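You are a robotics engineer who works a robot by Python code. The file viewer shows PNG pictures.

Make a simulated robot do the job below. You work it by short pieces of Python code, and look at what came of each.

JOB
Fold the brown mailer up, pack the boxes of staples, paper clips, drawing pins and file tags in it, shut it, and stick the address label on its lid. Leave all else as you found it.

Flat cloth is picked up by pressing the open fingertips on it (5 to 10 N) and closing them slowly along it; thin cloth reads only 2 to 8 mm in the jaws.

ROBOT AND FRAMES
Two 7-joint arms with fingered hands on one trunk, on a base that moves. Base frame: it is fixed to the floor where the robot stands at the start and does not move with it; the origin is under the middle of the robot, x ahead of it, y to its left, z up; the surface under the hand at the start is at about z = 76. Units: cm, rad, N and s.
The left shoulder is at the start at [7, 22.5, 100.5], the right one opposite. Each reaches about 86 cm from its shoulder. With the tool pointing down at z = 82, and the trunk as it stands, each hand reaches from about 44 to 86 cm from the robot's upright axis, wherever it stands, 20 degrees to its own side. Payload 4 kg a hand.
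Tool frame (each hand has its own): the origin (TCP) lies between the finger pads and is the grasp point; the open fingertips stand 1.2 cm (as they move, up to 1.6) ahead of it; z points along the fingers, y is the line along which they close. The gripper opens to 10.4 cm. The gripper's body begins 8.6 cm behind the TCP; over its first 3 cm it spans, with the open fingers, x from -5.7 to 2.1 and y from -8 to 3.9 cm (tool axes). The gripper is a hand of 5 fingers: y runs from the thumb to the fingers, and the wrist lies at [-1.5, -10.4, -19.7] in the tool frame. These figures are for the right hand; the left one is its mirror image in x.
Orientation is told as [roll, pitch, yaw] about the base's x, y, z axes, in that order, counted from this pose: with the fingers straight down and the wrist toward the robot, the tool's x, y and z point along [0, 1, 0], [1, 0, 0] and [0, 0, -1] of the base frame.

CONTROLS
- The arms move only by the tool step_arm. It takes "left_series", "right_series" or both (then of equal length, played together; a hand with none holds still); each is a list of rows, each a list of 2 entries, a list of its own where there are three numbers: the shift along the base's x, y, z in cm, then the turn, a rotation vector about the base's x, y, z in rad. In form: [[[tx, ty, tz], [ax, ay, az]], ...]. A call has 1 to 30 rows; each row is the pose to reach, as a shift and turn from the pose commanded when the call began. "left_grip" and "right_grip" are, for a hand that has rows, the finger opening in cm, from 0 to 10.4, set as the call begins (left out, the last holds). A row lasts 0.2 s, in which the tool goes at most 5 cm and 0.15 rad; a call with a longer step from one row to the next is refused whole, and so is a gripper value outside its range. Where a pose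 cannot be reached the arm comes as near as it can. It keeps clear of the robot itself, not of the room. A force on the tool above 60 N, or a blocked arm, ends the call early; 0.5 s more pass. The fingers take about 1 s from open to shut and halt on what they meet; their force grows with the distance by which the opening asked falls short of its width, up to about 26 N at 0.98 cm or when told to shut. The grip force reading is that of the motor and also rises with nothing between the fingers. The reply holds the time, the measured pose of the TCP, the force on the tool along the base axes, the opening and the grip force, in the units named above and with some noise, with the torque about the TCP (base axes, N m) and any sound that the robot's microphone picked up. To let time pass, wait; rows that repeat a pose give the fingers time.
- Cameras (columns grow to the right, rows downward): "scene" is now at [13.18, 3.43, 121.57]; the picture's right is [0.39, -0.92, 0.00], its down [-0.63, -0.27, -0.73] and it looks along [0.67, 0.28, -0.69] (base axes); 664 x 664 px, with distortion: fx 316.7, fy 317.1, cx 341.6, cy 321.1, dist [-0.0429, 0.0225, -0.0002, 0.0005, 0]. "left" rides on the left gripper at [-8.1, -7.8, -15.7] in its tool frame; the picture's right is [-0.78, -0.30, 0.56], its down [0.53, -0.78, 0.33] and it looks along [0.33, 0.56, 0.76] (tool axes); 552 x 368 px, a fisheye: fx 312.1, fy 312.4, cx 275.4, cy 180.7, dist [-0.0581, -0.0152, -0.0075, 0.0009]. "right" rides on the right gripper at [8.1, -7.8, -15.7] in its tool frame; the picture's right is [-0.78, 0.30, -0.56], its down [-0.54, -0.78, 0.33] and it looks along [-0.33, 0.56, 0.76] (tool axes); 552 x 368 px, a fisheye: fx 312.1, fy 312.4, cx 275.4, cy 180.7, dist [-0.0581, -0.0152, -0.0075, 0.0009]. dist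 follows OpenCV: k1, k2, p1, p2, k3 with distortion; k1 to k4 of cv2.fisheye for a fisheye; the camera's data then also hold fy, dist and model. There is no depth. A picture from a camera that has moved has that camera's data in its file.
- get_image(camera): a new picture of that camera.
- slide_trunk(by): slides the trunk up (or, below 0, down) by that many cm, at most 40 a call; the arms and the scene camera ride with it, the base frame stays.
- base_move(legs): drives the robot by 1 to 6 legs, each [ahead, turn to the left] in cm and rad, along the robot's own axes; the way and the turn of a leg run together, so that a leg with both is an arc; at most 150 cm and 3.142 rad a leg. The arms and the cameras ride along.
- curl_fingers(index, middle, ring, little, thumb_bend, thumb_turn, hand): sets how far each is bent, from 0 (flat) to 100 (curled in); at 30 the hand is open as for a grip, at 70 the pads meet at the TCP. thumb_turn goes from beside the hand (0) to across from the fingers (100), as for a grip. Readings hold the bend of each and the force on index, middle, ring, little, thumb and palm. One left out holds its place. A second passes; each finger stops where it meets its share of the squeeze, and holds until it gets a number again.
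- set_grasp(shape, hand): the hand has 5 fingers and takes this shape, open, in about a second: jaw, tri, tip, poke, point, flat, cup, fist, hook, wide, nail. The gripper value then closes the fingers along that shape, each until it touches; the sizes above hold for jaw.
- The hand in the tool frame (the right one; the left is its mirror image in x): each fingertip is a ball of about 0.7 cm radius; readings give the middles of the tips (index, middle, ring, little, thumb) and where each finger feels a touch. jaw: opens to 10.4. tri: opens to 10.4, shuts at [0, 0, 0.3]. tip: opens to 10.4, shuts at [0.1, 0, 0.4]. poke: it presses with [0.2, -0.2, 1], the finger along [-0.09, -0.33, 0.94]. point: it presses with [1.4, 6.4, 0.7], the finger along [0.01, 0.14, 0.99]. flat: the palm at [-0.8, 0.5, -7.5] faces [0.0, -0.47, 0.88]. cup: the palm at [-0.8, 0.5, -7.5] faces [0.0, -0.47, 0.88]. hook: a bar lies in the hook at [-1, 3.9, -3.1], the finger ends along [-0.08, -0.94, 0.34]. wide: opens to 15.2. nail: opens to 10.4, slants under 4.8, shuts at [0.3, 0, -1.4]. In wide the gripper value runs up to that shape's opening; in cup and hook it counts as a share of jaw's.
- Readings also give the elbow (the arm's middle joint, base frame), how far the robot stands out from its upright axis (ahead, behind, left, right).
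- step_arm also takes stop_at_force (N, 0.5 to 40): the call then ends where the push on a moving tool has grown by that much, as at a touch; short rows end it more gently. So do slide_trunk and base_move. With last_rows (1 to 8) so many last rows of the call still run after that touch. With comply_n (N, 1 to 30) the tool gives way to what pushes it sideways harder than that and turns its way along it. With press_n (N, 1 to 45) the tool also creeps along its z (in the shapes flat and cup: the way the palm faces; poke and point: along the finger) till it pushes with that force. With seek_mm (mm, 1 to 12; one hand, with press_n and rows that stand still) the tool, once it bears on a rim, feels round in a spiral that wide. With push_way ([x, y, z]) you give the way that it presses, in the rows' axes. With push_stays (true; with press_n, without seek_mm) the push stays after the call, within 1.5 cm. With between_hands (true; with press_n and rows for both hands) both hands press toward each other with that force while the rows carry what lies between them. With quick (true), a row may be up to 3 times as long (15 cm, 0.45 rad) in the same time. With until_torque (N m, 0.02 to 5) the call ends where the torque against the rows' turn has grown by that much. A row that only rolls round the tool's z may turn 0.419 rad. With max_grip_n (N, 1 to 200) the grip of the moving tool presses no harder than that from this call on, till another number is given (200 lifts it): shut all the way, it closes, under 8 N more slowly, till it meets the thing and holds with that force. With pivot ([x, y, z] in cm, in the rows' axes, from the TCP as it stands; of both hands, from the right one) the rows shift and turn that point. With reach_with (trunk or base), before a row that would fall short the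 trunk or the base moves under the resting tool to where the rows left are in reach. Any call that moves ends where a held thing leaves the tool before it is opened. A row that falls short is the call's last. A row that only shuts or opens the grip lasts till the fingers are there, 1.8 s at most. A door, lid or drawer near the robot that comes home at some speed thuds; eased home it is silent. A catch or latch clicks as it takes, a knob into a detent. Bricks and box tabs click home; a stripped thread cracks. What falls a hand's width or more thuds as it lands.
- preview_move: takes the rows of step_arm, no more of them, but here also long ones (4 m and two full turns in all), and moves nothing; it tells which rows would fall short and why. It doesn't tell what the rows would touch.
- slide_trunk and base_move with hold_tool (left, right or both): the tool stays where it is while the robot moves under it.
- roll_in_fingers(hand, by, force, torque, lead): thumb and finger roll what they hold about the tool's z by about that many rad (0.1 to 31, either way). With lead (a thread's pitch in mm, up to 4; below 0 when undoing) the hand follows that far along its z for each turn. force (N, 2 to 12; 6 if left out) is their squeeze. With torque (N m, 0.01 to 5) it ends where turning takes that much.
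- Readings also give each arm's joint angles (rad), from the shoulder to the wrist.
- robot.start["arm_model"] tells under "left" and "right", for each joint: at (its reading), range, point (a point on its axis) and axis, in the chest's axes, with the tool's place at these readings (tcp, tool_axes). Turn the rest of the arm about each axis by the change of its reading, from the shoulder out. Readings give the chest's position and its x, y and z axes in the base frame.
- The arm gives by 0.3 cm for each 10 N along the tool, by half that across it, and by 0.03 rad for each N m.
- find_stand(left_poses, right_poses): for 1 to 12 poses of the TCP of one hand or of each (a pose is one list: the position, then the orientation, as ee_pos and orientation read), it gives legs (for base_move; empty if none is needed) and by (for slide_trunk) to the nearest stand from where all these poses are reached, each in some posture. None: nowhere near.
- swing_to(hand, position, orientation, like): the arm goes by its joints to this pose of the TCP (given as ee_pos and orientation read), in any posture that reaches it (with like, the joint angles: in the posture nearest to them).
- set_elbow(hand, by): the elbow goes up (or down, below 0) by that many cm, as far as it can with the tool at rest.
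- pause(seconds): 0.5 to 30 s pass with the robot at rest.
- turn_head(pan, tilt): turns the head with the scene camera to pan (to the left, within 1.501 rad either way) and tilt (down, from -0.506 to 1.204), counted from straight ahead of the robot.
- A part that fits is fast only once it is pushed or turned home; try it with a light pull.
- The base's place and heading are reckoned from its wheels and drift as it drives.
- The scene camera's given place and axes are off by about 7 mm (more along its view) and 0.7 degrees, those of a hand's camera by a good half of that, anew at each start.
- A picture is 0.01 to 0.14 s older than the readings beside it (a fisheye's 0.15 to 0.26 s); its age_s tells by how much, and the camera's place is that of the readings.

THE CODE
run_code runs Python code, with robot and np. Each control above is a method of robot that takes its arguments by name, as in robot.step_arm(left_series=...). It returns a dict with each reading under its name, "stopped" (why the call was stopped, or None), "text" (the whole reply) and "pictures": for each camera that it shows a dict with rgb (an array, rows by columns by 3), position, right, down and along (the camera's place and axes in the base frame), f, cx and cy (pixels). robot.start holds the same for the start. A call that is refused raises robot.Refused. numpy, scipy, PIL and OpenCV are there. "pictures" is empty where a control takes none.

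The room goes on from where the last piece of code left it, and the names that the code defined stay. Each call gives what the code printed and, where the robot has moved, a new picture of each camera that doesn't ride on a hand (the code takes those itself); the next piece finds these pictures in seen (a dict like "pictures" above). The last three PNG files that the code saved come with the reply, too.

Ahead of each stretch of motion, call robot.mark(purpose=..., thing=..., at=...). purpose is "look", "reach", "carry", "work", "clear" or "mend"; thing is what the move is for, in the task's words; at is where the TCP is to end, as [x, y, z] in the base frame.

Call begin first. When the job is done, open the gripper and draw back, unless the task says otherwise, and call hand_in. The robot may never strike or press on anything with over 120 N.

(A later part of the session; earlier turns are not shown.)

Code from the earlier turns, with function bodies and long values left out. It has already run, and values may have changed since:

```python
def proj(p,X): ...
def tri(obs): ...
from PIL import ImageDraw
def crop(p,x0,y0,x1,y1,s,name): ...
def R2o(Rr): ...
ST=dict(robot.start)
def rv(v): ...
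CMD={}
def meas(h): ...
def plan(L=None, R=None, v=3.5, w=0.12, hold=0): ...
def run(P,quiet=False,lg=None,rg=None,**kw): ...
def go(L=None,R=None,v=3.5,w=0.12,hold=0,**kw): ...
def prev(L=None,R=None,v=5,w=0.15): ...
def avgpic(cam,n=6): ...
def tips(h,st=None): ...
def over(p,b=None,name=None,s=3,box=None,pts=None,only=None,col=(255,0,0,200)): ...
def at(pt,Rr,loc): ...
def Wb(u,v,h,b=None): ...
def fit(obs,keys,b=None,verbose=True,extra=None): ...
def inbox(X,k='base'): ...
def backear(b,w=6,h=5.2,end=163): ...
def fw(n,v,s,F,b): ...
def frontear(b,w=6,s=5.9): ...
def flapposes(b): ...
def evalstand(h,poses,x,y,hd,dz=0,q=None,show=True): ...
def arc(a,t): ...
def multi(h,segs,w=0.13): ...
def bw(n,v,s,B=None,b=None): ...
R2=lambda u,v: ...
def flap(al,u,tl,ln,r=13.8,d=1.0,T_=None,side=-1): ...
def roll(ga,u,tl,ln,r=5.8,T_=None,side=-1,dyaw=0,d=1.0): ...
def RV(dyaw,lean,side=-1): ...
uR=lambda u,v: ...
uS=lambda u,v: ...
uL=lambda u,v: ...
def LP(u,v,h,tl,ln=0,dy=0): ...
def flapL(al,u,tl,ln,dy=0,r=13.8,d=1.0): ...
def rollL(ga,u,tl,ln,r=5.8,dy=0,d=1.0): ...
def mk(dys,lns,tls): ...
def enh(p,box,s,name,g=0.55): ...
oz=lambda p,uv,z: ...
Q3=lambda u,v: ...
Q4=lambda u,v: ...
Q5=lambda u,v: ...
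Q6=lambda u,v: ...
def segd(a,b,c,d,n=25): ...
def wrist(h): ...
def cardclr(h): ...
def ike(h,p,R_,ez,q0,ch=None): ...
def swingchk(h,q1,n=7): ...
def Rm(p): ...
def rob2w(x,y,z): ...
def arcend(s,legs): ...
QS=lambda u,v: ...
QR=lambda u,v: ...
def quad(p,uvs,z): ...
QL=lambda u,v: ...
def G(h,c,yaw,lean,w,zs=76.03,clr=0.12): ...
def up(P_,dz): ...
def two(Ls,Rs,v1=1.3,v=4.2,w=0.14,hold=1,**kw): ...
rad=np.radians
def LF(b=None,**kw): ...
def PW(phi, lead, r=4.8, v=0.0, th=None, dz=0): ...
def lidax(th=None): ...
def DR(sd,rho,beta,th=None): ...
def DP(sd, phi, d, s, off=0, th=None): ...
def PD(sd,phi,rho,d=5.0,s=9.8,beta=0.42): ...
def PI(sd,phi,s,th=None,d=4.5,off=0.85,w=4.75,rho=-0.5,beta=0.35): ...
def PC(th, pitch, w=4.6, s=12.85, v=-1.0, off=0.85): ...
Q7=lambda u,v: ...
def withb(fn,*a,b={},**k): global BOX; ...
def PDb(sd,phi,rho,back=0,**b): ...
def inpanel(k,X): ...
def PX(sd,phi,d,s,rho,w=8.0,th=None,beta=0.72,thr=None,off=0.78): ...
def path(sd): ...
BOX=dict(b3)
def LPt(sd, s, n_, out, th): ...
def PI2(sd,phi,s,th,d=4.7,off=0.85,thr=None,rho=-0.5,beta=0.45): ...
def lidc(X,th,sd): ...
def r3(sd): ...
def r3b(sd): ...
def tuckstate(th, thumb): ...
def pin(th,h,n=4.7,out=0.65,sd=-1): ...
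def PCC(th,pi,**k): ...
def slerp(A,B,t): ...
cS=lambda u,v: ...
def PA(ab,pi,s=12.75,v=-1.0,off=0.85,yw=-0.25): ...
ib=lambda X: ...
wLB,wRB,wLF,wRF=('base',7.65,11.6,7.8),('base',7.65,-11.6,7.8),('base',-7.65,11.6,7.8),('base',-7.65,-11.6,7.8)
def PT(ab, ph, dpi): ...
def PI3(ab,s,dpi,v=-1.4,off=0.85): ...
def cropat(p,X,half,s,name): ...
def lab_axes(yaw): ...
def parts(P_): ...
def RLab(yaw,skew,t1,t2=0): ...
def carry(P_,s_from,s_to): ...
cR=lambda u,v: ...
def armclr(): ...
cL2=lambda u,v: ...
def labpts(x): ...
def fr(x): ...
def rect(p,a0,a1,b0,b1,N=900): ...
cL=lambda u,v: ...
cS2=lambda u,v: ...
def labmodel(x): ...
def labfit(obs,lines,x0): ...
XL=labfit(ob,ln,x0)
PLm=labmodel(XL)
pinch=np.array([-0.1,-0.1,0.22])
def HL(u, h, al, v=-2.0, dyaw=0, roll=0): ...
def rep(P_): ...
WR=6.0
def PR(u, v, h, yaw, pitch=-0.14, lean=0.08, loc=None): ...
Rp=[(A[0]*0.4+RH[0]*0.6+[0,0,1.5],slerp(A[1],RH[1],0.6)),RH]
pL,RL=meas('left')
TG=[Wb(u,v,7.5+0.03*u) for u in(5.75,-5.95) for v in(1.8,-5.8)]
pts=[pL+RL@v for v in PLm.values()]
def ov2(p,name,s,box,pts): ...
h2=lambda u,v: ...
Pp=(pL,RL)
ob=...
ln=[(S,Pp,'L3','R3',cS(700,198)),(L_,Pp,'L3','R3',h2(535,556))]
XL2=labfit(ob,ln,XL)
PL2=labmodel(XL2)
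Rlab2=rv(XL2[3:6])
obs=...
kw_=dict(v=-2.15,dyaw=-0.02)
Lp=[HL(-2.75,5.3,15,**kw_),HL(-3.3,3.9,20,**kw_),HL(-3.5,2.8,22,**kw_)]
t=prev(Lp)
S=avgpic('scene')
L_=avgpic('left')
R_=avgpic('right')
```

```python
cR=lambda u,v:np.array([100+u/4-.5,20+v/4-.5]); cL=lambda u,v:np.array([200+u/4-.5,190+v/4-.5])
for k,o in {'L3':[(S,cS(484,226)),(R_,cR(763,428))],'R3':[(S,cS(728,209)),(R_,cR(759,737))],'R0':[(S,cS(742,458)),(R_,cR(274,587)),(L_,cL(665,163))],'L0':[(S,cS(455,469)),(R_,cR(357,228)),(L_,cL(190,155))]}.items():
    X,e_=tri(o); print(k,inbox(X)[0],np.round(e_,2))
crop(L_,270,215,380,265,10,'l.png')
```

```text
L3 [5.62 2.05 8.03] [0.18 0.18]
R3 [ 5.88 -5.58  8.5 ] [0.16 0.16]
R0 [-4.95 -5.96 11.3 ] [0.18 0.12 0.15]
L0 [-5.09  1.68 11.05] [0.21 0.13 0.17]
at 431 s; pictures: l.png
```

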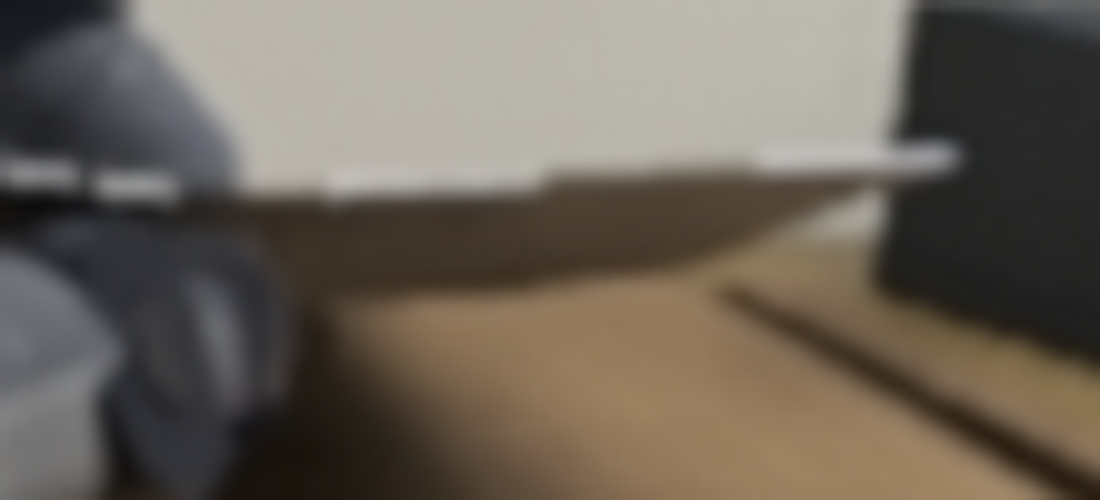

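```python
Lp=[HL(-3.45,2.7,22,v=-2.02,dyaw=-0.045),HL(-3.45,2.7,22,v=-2.02,dyaw=-0.045)]
PP=PR(4.3,-2.3,0.35,1.25); Rp=[PR(4.3,-2.8,2.0,1.25),PP]
t=prev(Lp,Rp); assert 'short' not in t
robot.mark(purpose='work',thing='address label',at=PP[0].round(1).tolist())
r=go(Lp,Rp,v=1.4,w=0.06)
r=go(R=[CMD['right']],hold=3,press_n=9,push_way=[0,0,-1],push_stays=True)
print(inbox(tips('right')).round(1).tolist(),ST['left_ft_force'])
S=avgpic('scene'); L_=avgpic('left'); R_=avgpic('right')
ov2(S,'s.png',7,(230,320,390,450),None); ov2(L_,'l.png',4,(200,190,460,368),None); ov2(R_,'r.png',4,(100,0,360,260),None)
```

```text
every row is in reach
left fingertips at the last pose, as now bent (base frame): [[52.7, 39.7, 86.9], [50.0, 45.2, 87.6], [50.4, 46.6, 86.6], [50.8, 47.7, 85.9], [52.3, 39.6, 85.9]]
right fingertips at the last pose, as now bent (base frame): [[58.5, 38.1, 85.2], [60.1, 37.4, 85.0], [61.6, 36.8, 85.3], [63.2, 36.4, 86.3], [56.1, 31.1, 86.3]]
t=433.1 stopped=None
 l p=[52.38, 39.87, 86.63] o=[-1.127, -0.819, 0.208] F=[-1.0, 0.2, 0.1] T=[0.02, 0.0, -0.02] w=0.34 ff=[9.4, 0.0, 0.0, 0.0, 9.2, 0.0] q=[0.68, 0.75, -1.65, 1.83, -1.55, -0.92, 3.01]
 r p=[57.51, 34.59, 85.96] o=[0.079, 0.145, 1.156] F=[-0.5, -0.4, 0.5] T=[0.0, -0.03, 0.05] w=5.91 ff=[0.0, 0.0, 0.0, 0.0, 0.1, 0.0] q=[1.02, 0.47, -1.13, 1.58, 1.25, -1.25, -0.18]
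 ! left joints allow a turn about the tool's z of: [0.0, -3.142]
 ! right joints allow a turn about the tool's z of: [3.491, -1.745]
t=434.4 stopped=None
 r p=[57.64, 34.71, 85.69] o=[0.077, 0.134, 1.158] F=[-1.2, 0.2, 8.9] T=[0.2, -0.19, -0.02] w=6.03 ff=[0.0, 8.4, 0.0, 0.1, 0.0, 0.0] q=[1.01, 0.47, -1.12, 1.57, 1.24, -1.23, -0.19]
 ! right joints allow a turn about the tool's z of: [3.491, -1.745]
[[2.6, -1.5, 8.6], [4.1, -2.2, 8.6], [5.9, -2.6, 8.8], [7.5, -2.8, 9.7], [0.9, -8.8, 9.8]] [1.0, 0.1, -1.0]
at 434 s; pictures: scene, s.png, l.png, r.png
```

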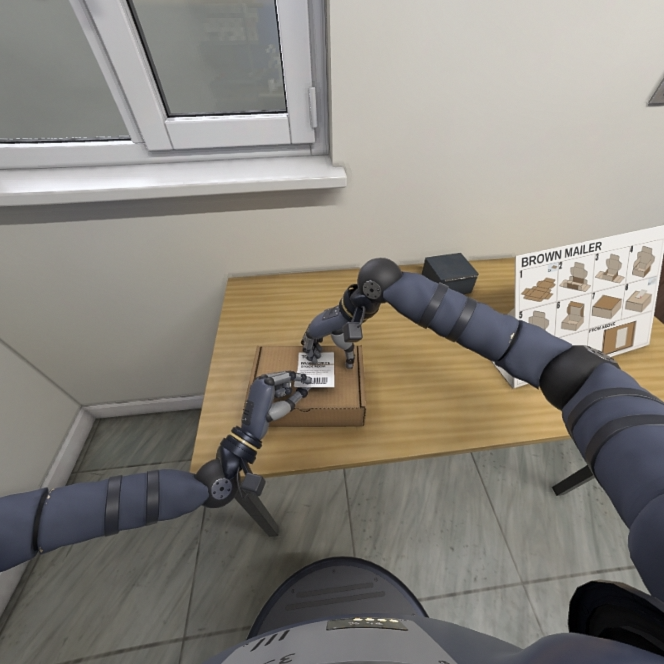

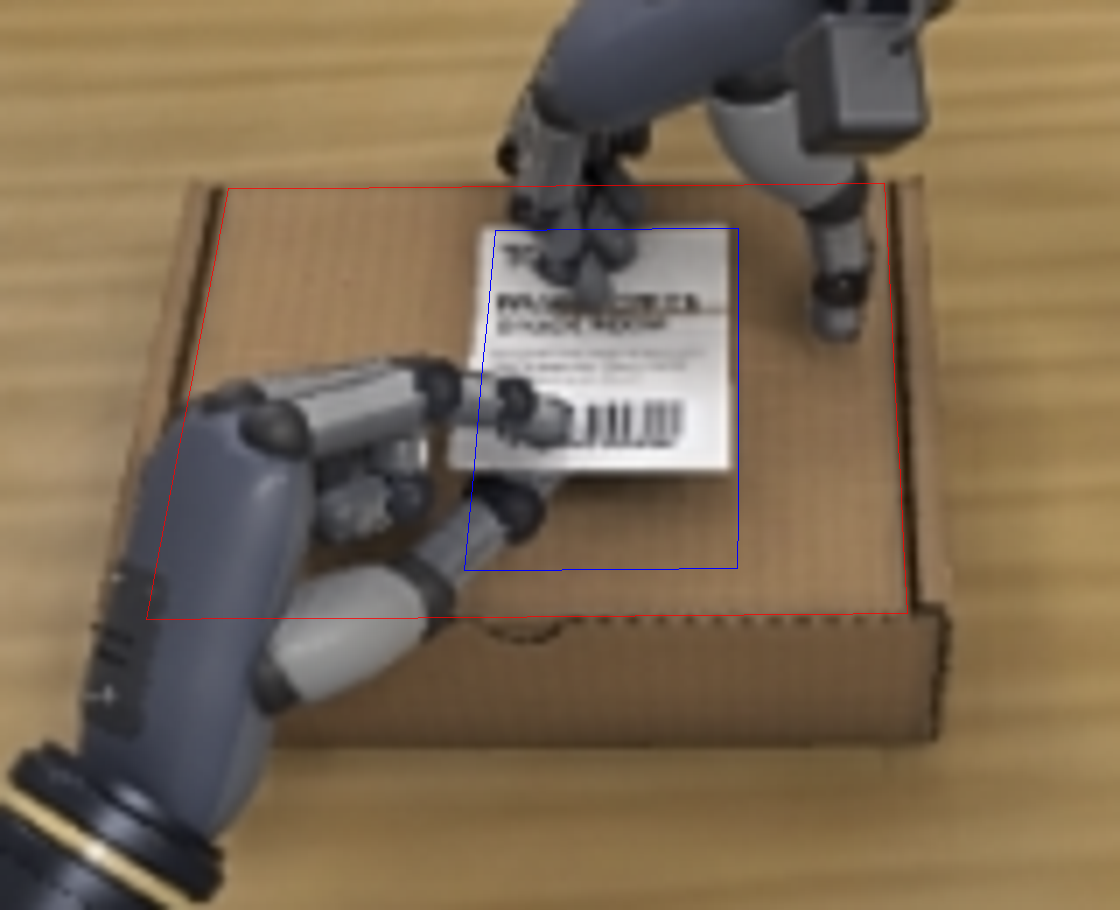

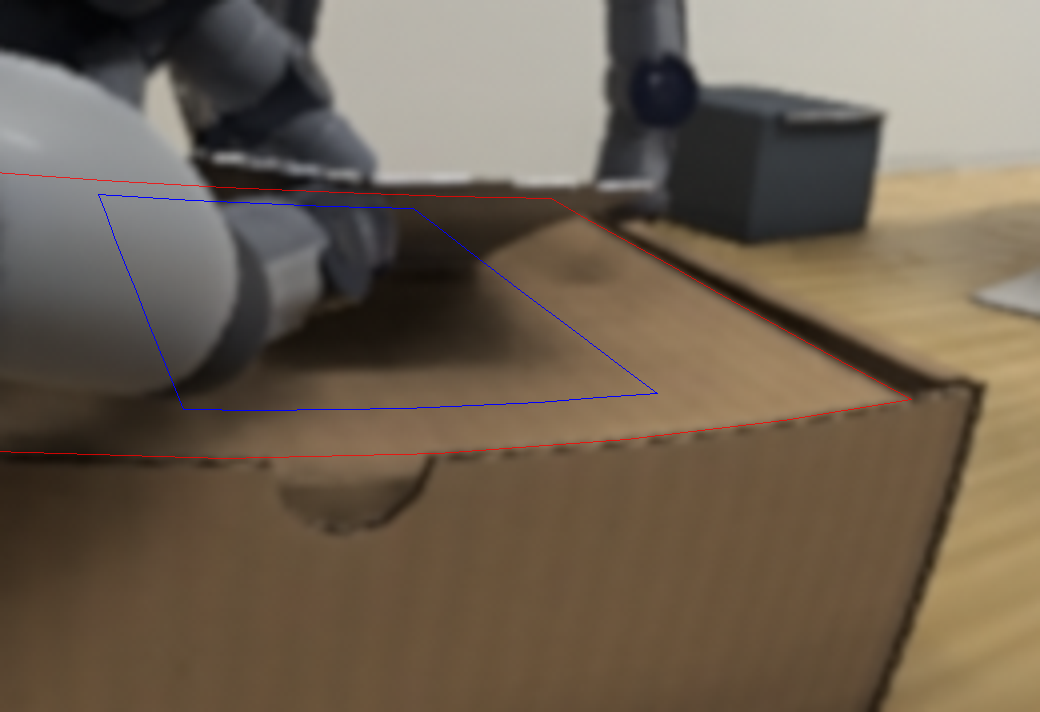

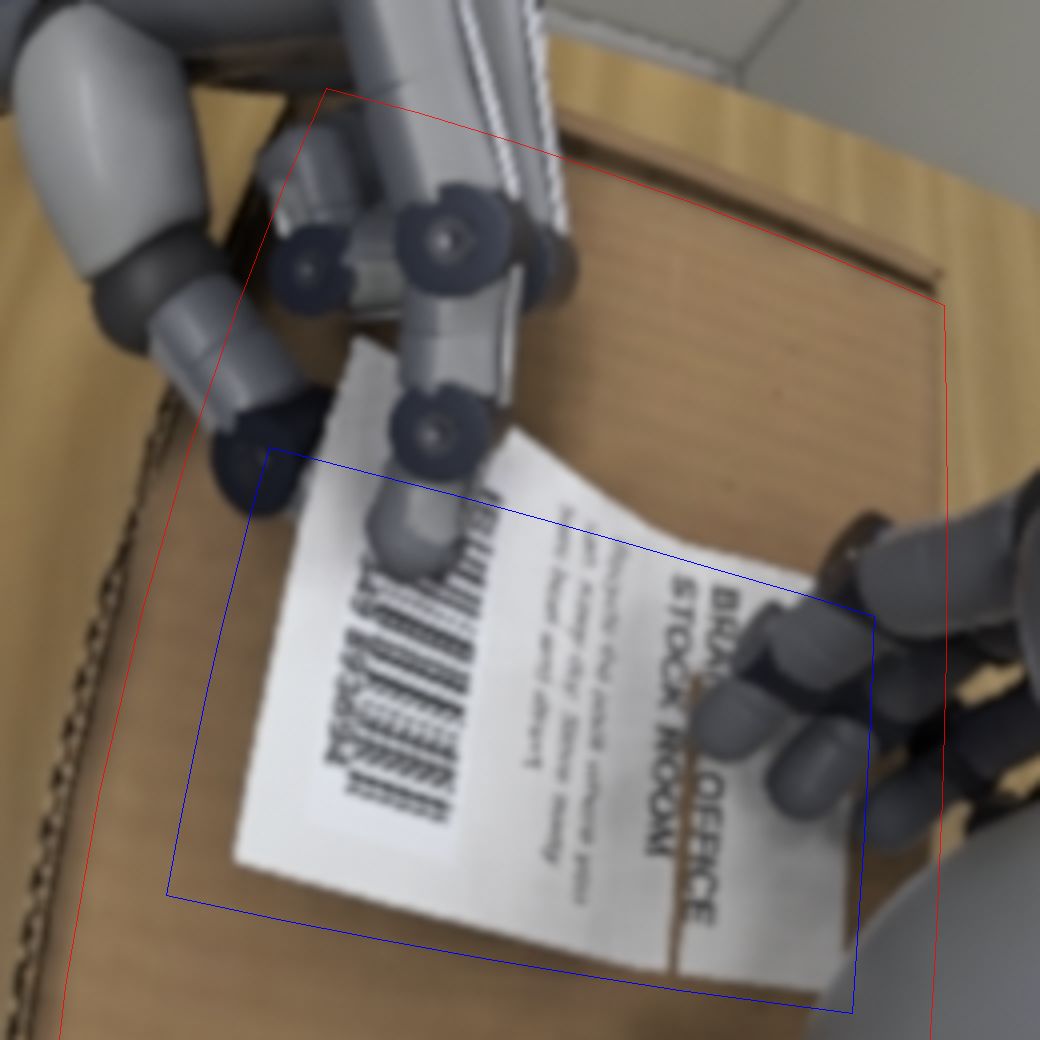

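```python
A=CMD['left']; ua,va=lab_axes(BOX['yaw'])
Lp=[(A[0]+[0,0,0.25],A[1]),(A[0]-ua*1.5+va*0.3+[0,0,0.3],A[1]),(A[0]-ua*4.2+va*1.6+[0,0,0.9],A[1])]
t=prev(Lp); assert 'short' not in t
robot.mark(purpose='clear',thing='address label',at=Lp[-1][0].round(1).tolist())
P_=plan(Lp,None,0.8,0.1); P_['left']=[P_['left'][0]]+P_['left']
r=run(P_,lg=1.6); print(ST['right_ft_force'],ST['left_elbow'],wrist('left'))
S=avgpic('scene'); L_=avgpic('left'); R_=avgpic('right')
ov2(S,'s.png',7,(230,320,390,450),None); ov2(L_,'l.png',4,(200,190,460,368),None); ov2(R_,'r.png',4,(100,0,360,260),None)
```

```text
every row is in reach
left fingertips at the last pose, as now bent (base frame): [[48.6, 41.7, 87.8], [45.9, 47.1, 88.5], [46.4, 48.6, 87.5], [46.8, 49.7, 86.8], [48.2, 41.6, 86.8]]
t=435.5 stopped=None
 l p=[52.3, 40.19, 86.76] o=[-1.127, -0.822, 0.209] F=[6.4, -2.8, -2.3] T=[0.0, -0.07, 0.01] w=1.59 ff=[0.0, 0.1, 0.1, 0.0, 1.0, 0.0] q=[0.6, 0.76, -1.54, 1.84, -1.59, -0.86, 3.01]
 ! left hand out of reach, approached as far as the arm can: row 3 (row 3: joint 7 at its end (1 is at the shoulder); short by 0.3 cm and 0.017 rad)
 ! left joints allow a turn about the tool's z of: [4.189, -3.142]
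[-1.1, -0.5, 11.1] [26.38, 82.11, 97.0] [36.45867466 55.67588506 83.9779548 ]
at 435 s; pictures: scene, s.png, l.png, r.png
```

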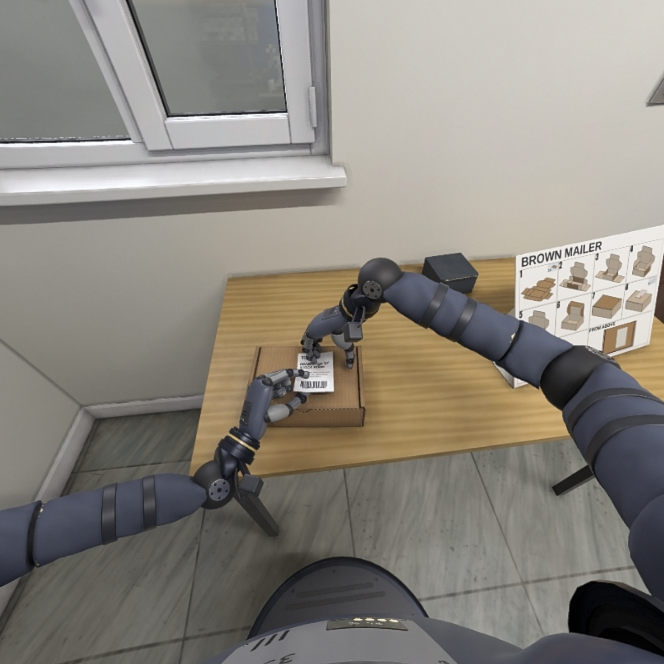

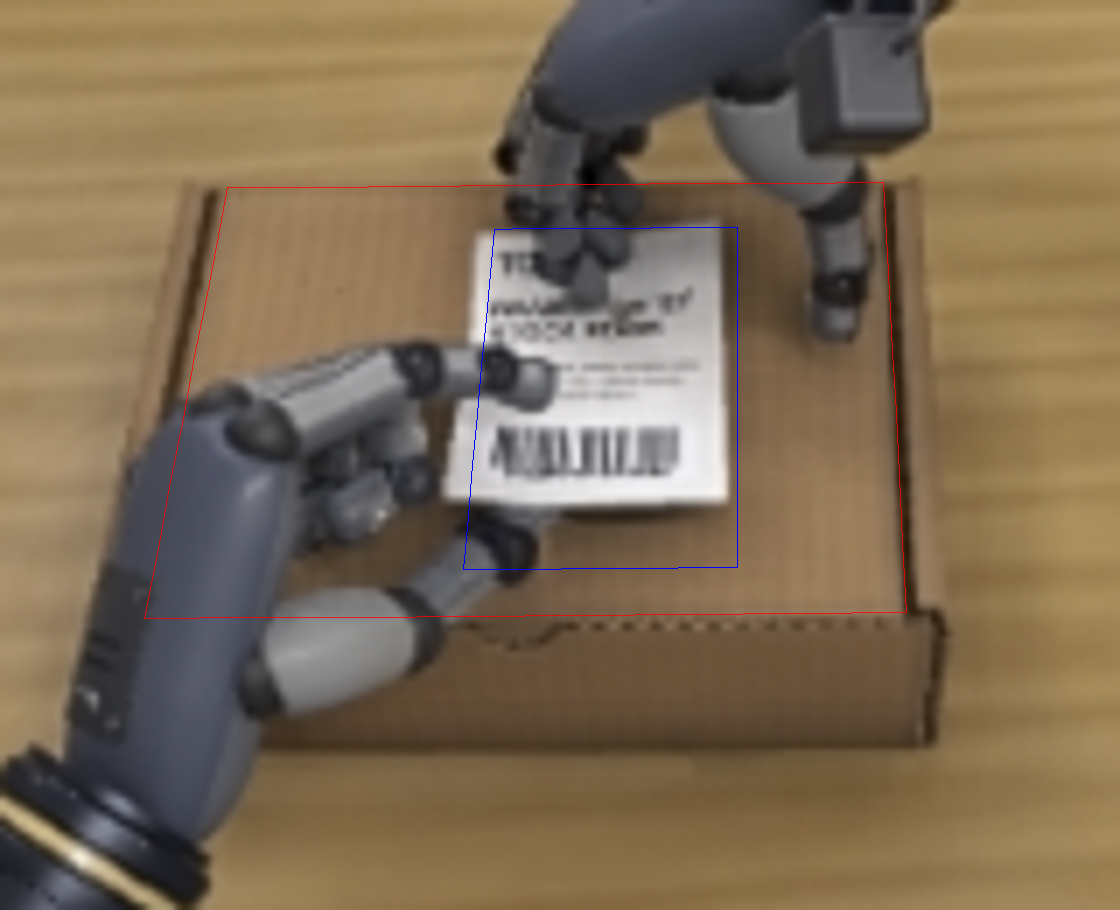

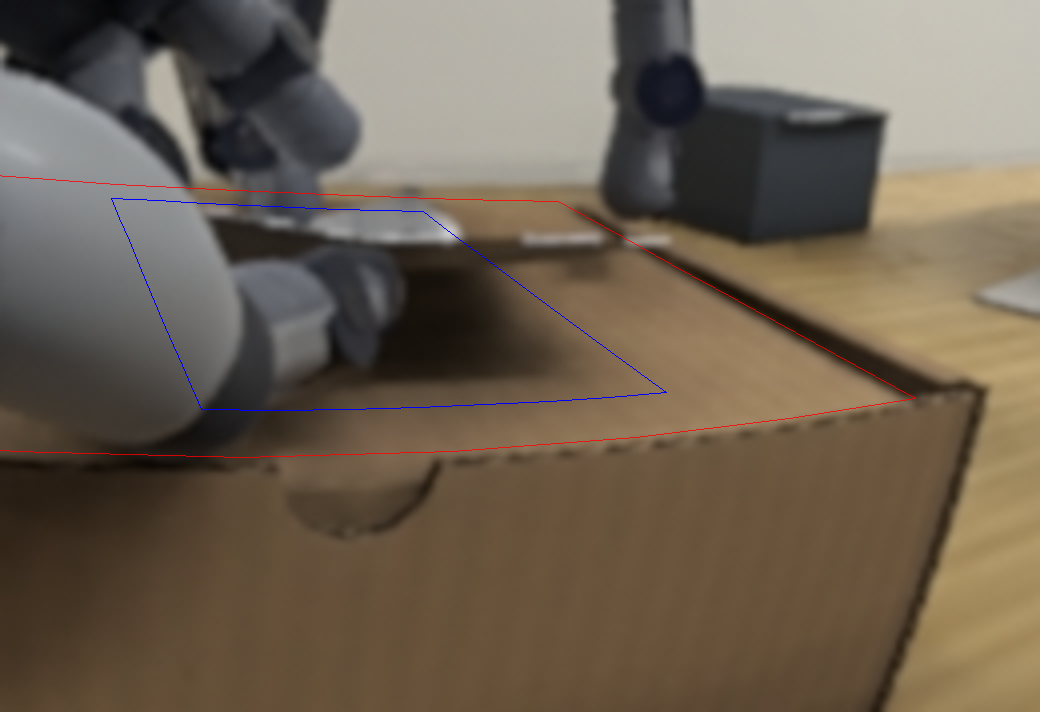

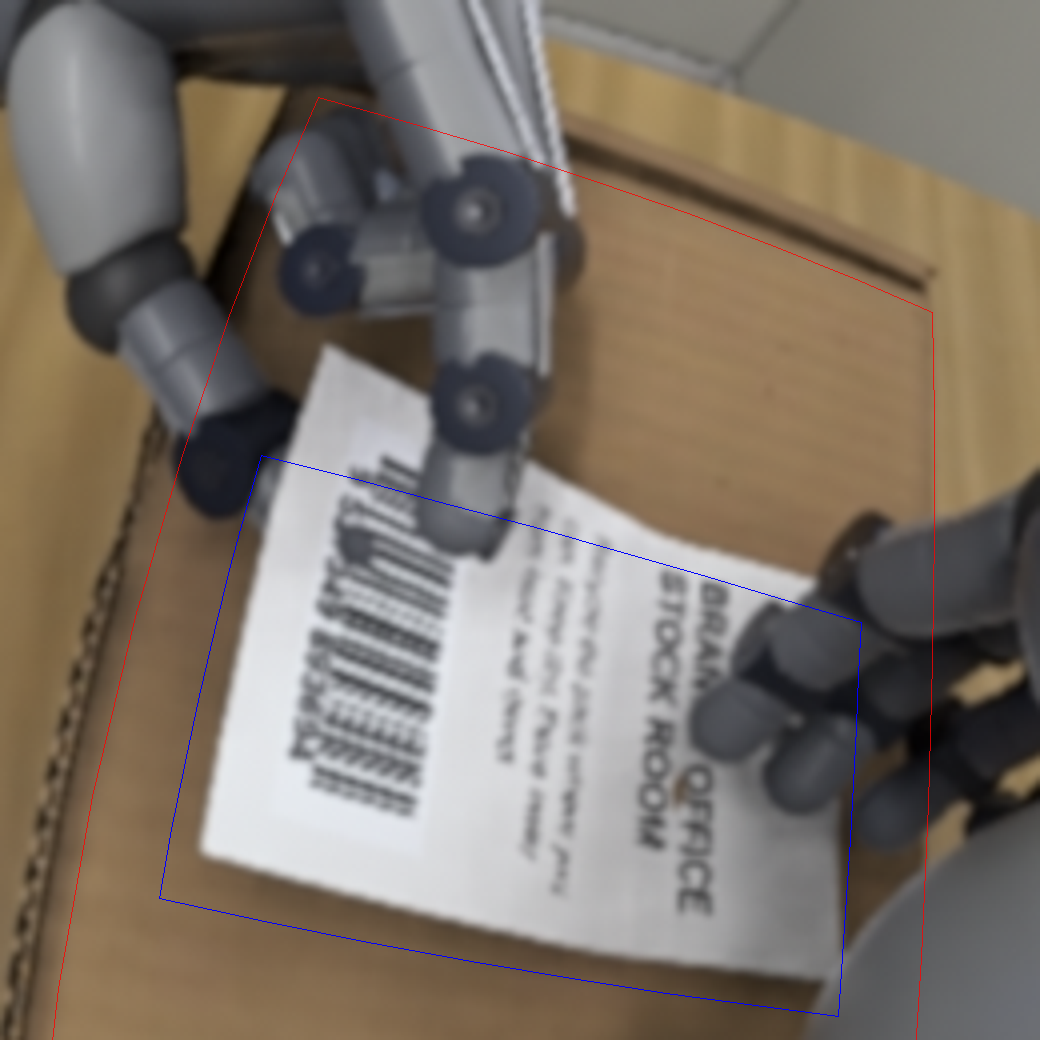

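```python
print(r['text'][:900])
pL,RL=meas('left'); thL=np.array(ST['left_fingertips'][4]); ixL=np.array(ST['left_fingertips'][0]); Tw=tips('left')[4]
print('cmd-meas',CMD['left'][0]-pL,'thumb',inbox(Tw),'index',inbox(tips('left')[0]))
cR=lambda u,v:np.array([100+u/4-.5,v/4-.5]); cL=lambda u,v:np.array([200+u/4-.5,190+v/4-.5])
for k,o in {'R0':[(S,cS(728,502)),(R_,cR(200,850)),(L_,cL(672,240))],'L0':[(S,cS(445,500)),(R_,cR(325,344))]}.items():
    X,e_=tri(o); print(k,inbox(X)[0],np.round(e_,2))
print(inbox(oz(S,cS(477,233),76.3+7.75)),inbox(oz(S,cS(721,220),76.3+7.75)))
for mix in (0,0.35,0.7):
  ax=va*np.cos(mix)+ua*np.sin(mix)
  for dg in (20,40):
    Rn=rv(ax*rad(dg))@RL; P_=at(Tw,Rn,thL); print(mix,dg,R2o(Rn).round(2),'index rel',(inbox(P_[0]+Rn@ixL)-inbox(Tw)).round(1),'wr',(P_[0]+Rn@[1.5,-10.4,-19.7]).round(0),'ringk',inbox(P_[0]+Rn@[2.6,0.5,-3.5]),'PIP',inbox(P_[0]+Rn@[3.5,3,-3]))
```

```text
time_s: 435.5
left_ee_pos: [52.3, 40.19, 86.76]
left_orientation: [-1.127, -0.822, 0.209]
left_ft_force: [6.4, -2.8, -2.3]
left_wrist_torque: [0.0, -0.07, 0.01]
left_width: 1.59
left_grip_force: 0.2
left_shape: tip
left_bend: [65.0, 96.0, 98.0, 100.0, 63.0, 100.0]
left_finger forces: [0.0, 0.1, 0.1, 0.0, 1.0, 0.0]
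left_fingertips: [[-0.04, 1.31, 0.42], [0.84, -0.4, -5.18], [2.49, -0.53, -5.98], [3.75, -0.78, -6.59], [0.26, -1.85, 0.28]]
left_touch: [-, -, -, -, [0.01, -1.09, 0.21]]
left_joint angles: [0.6, 0.761, -1.539, 1.836, -1.593, -0.857, 3.012]
left_elbow: [26.38, 82.11, 97.0]
left hand out of reach, approached as far as the arm can: row 3 (row 3: joint 7 at its end (1 is at the shoulder); short by 0.3 cm and 0.017 rad)
right_ee_pos: [57.5, 34.81, 85.73]
right_orientation: [0.075, 0.129, 1.159]
right_ft_force: [-1.1, -0.5, 11.1]
right_still pressing with: 9
right_wrist_torque: [0.2
cmd-meas [0. 0. 0.] thumb [[-4.66 -0.63  8.96]] index [[-2.68 -0.27 11.42]]
R0 [-5.55 -5.54 10.03] [0.11 0.14 0.13]
L0 [-5.63  2.04 10.7 ] [0.11 0.11]
[[5.54 2.31 7.85]] [[ 5.97 -5.28  7.85]]
0 20 [-1.01 -0.49  0.14] index rel [[2.7 0.4 1.6]] wr [37. 56. 90.] ringk [[-3.68  4.17 10.08]] PIP [[-1.07  4.85 10.34]]
0 40 [-0.93 -0.14  0.11] index rel [[3.1 0.4 0.6]] wr [40. 55. 95.] ringk [[-3.35  4.17  9.68]] PIP [[-0.82  4.85  9.03]]
0.35 20 [-0.88 -0.53  0.05] index rel [[2.7 0.1 1.7]] wr [37. 55. 91.] ringk [[-3.61  3.99 10.66]] PIP [[-0.99  4.57 11.04]]
0.35 40 [-0.71 -0.22 -0.01] index rel [[ 3.1 -0.1  0.8]] wr [40. 54. 97.] ringk [[-3.03  3.78 10.76]] PIP [[-0.42  4.36 10.35]]
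0.7 20 [-0.77 -0.6  -0.03] index rel [[ 2.6 -0.1  1.9]] wr [37. 55. 91.] ringk [[-3.63  3.76 11.18]] PIP [[-1.04  4.24 11.78]]
0.7 40 [-0.52 -0.33 -0.14] index rel [[ 3.  -0.5  1.1]] wr [39. 53. 98.] ringk [[-2.96  3.19 11.75]] PIP [[-0.28  3.61 11.73]]
at 435 s; pictures: none, as the robot has not moved
```

```python
ax=va*np.cos(0.35)+ua*np.sin(0.35); dn=np.cross(ax,[0,0,1]); Fd=np.array([6.4,-2.8,0]); Fd/=np.linalg.norm(Fd)
def ROLL(dg,ease): return at(Tw-dn*0.65*rad(dg)+Fd*ease,rv(ax*rad(dg))@RL,thL)
Lp=[ROLL(10,0.1),ROLL(20,0.12),ROLL(30,0.12),ROLL(40,0.12)]
t=prev(Lp); assert 'short' not in t
robot.mark(purpose='clear',thing='address label',at=Lp[-1][0].round(1).tolist())
r=go(Lp,v=1.0,w=0.09,stop_at_force=9); print(ST['right_ft_force'],inbox(tips('left')[[0,4]]),ST['left_touch'])
S=avgpic('scene'); L_=avgpic('left'); R_=avgpic('right')
ov2(S,'s.png',7,(230,320,390,450),None); ov2(L_,'l.png',4,(200,140,460,340),None); ov2(R_,'r.png',4,(100,0,360,260),None)
```

```text
every row is in reach
left fingertips at the last pose, as now bent (base frame): [[53.9, 39.6, 86.0], [51.5, 43.9, 89.2], [51.4, 45.8, 88.6], [51.4, 47.1, 88.3], [50.9, 40.0, 85.1]]
t=438.3 stopped=None
 l p=[52.51, 39.93, 85.91] o=[-0.714, -0.209, -0.004] F=[0.1, 0.1, -1.0] T=[-0.04, 0.02, 0.0] w=1.4 ff=[0.0, 0.0, 0.1, 0.1, 0.1, 0.1] q=[1.04, 0.81, -1.7, 2.11, -0.12, -0.75, 2.19]
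 ! left joints allow a turn about the tool's z of: [5.585, -2.094]
[-3.3, -0.4, 8.8] [[-1.97 -0.61  9.71]
 [-4.98 -0.78  9.15]] [None, None, None, None, [0.01, -1.09, 0.21]]
at 438 s; pictures: scene, s.png, l.png, r.png
```

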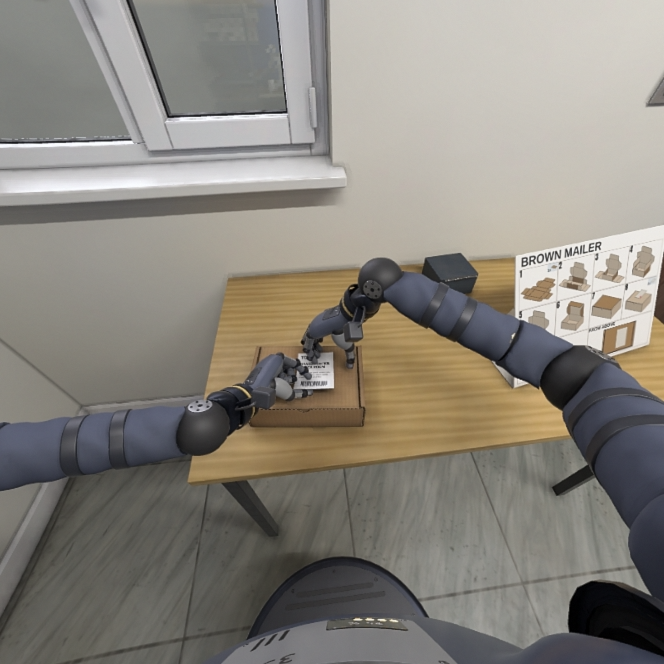

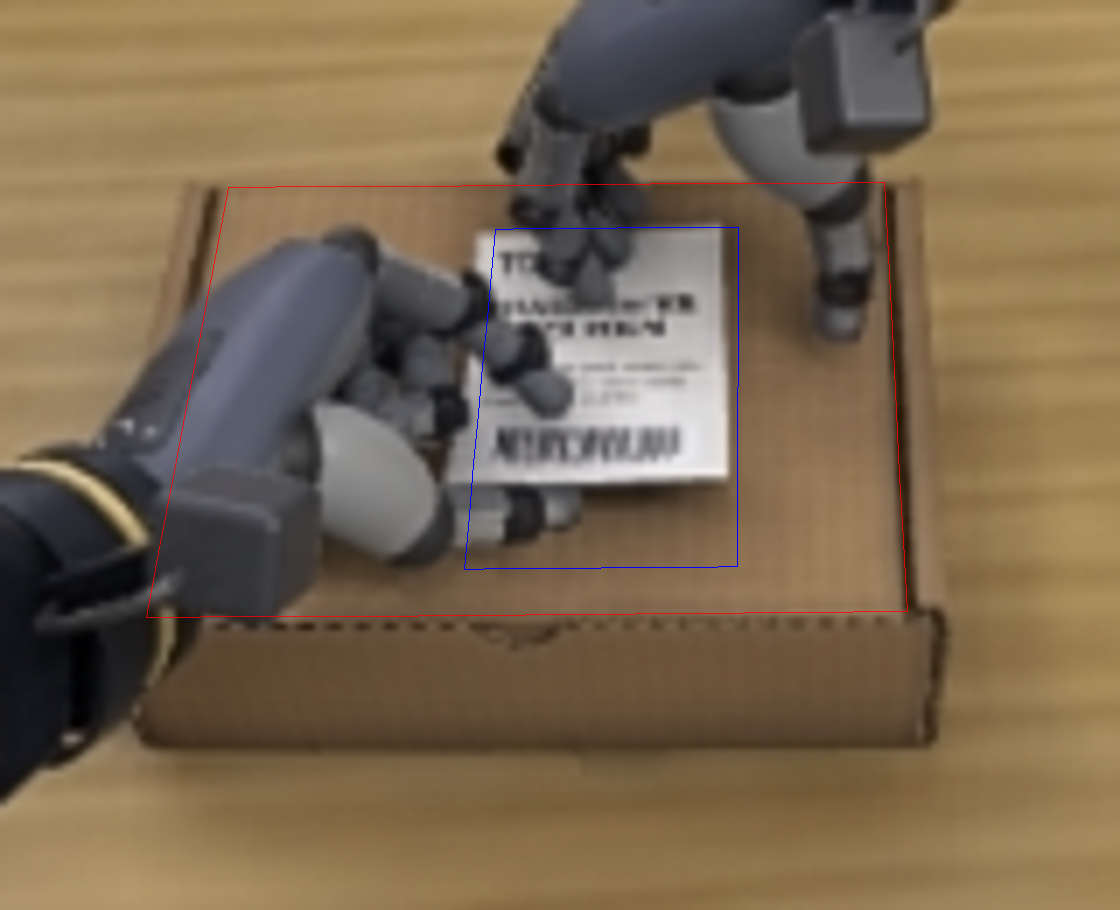

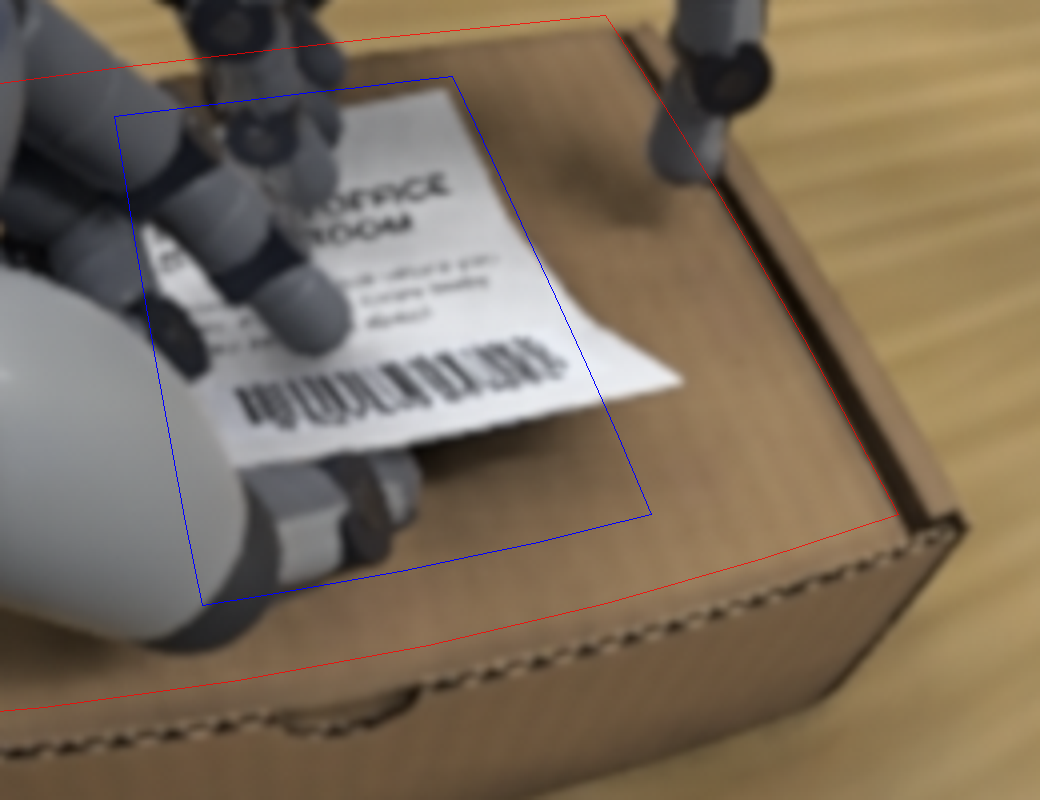

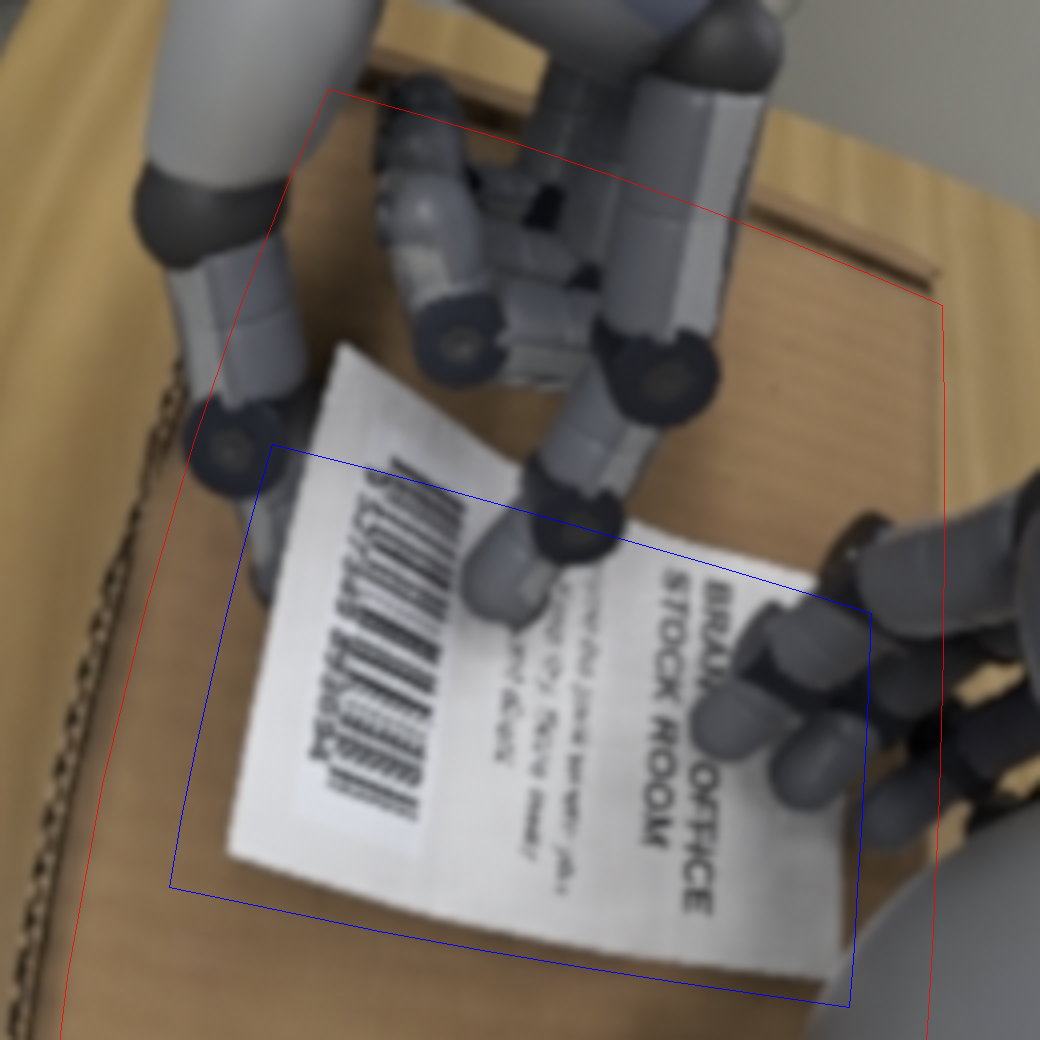

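```python
Tw2=tips('left')[4]; A=CMD['left']; T2=A[0]+A[1]@thL
def BK(d,dg,dz=0): return at(T2-ua*d+[0,0,dz],rv(ax*rad(dg))@A[1],thL)
Lp=[BK(1.0,6,0.0),BK(3.0,10,0.4)]
t=prev(Lp); assert 'short' not in t
r=go(Lp,v=0.45,w=0.06,stop_at_force=5); print(ST['right_ft_force'],inbox(tips('left')[[0,4]]),ST['left_touch'])
S=avgpic('scene'); L_=avgpic('left'); R_=avgpic('right')
ov2(S,'s.png',7,(230,320,390,450),None); ov2(L_,'l.png',4,(200,110,460,310),None); ov2(R_,'r.png',4,(100,0,360,260),None)
```

```text
every row is in reach
left fingertips at the last pose, as now bent (base frame): [[51.2, 39.9, 85.8], [49.3, 43.7, 89.3], [48.9, 45.5, 89.0], [48.7, 46.8, 88.8], [48.1, 40.0, 85.7]]
t=440.4 stopped=None
 l p=[49.67, 40.25, 86.11] o=[-0.64, -0.056, -0.017] F=[-0.4, -0.2, -0.4] T=[0.01, 0.03, 0.04] w=1.4 ff=[0.0, 0.0, 0.0, 0.0, 0.0, 0.1] q=[1.18, 0.81, -1.78, 2.2, 0.17, -0.84, 2.1]
 ! left joints allow a turn about the tool's z of: [5.934, -1.92]
[-1.9, -1.1, 7.9] [[-4.85 -0.56  9.65]
 [-7.91 -0.7   9.57]] [None, None, None, None, [0.01, -1.09, 0.21]]
at 440 s; pictures: scene, s.png, l.png, r.png
```

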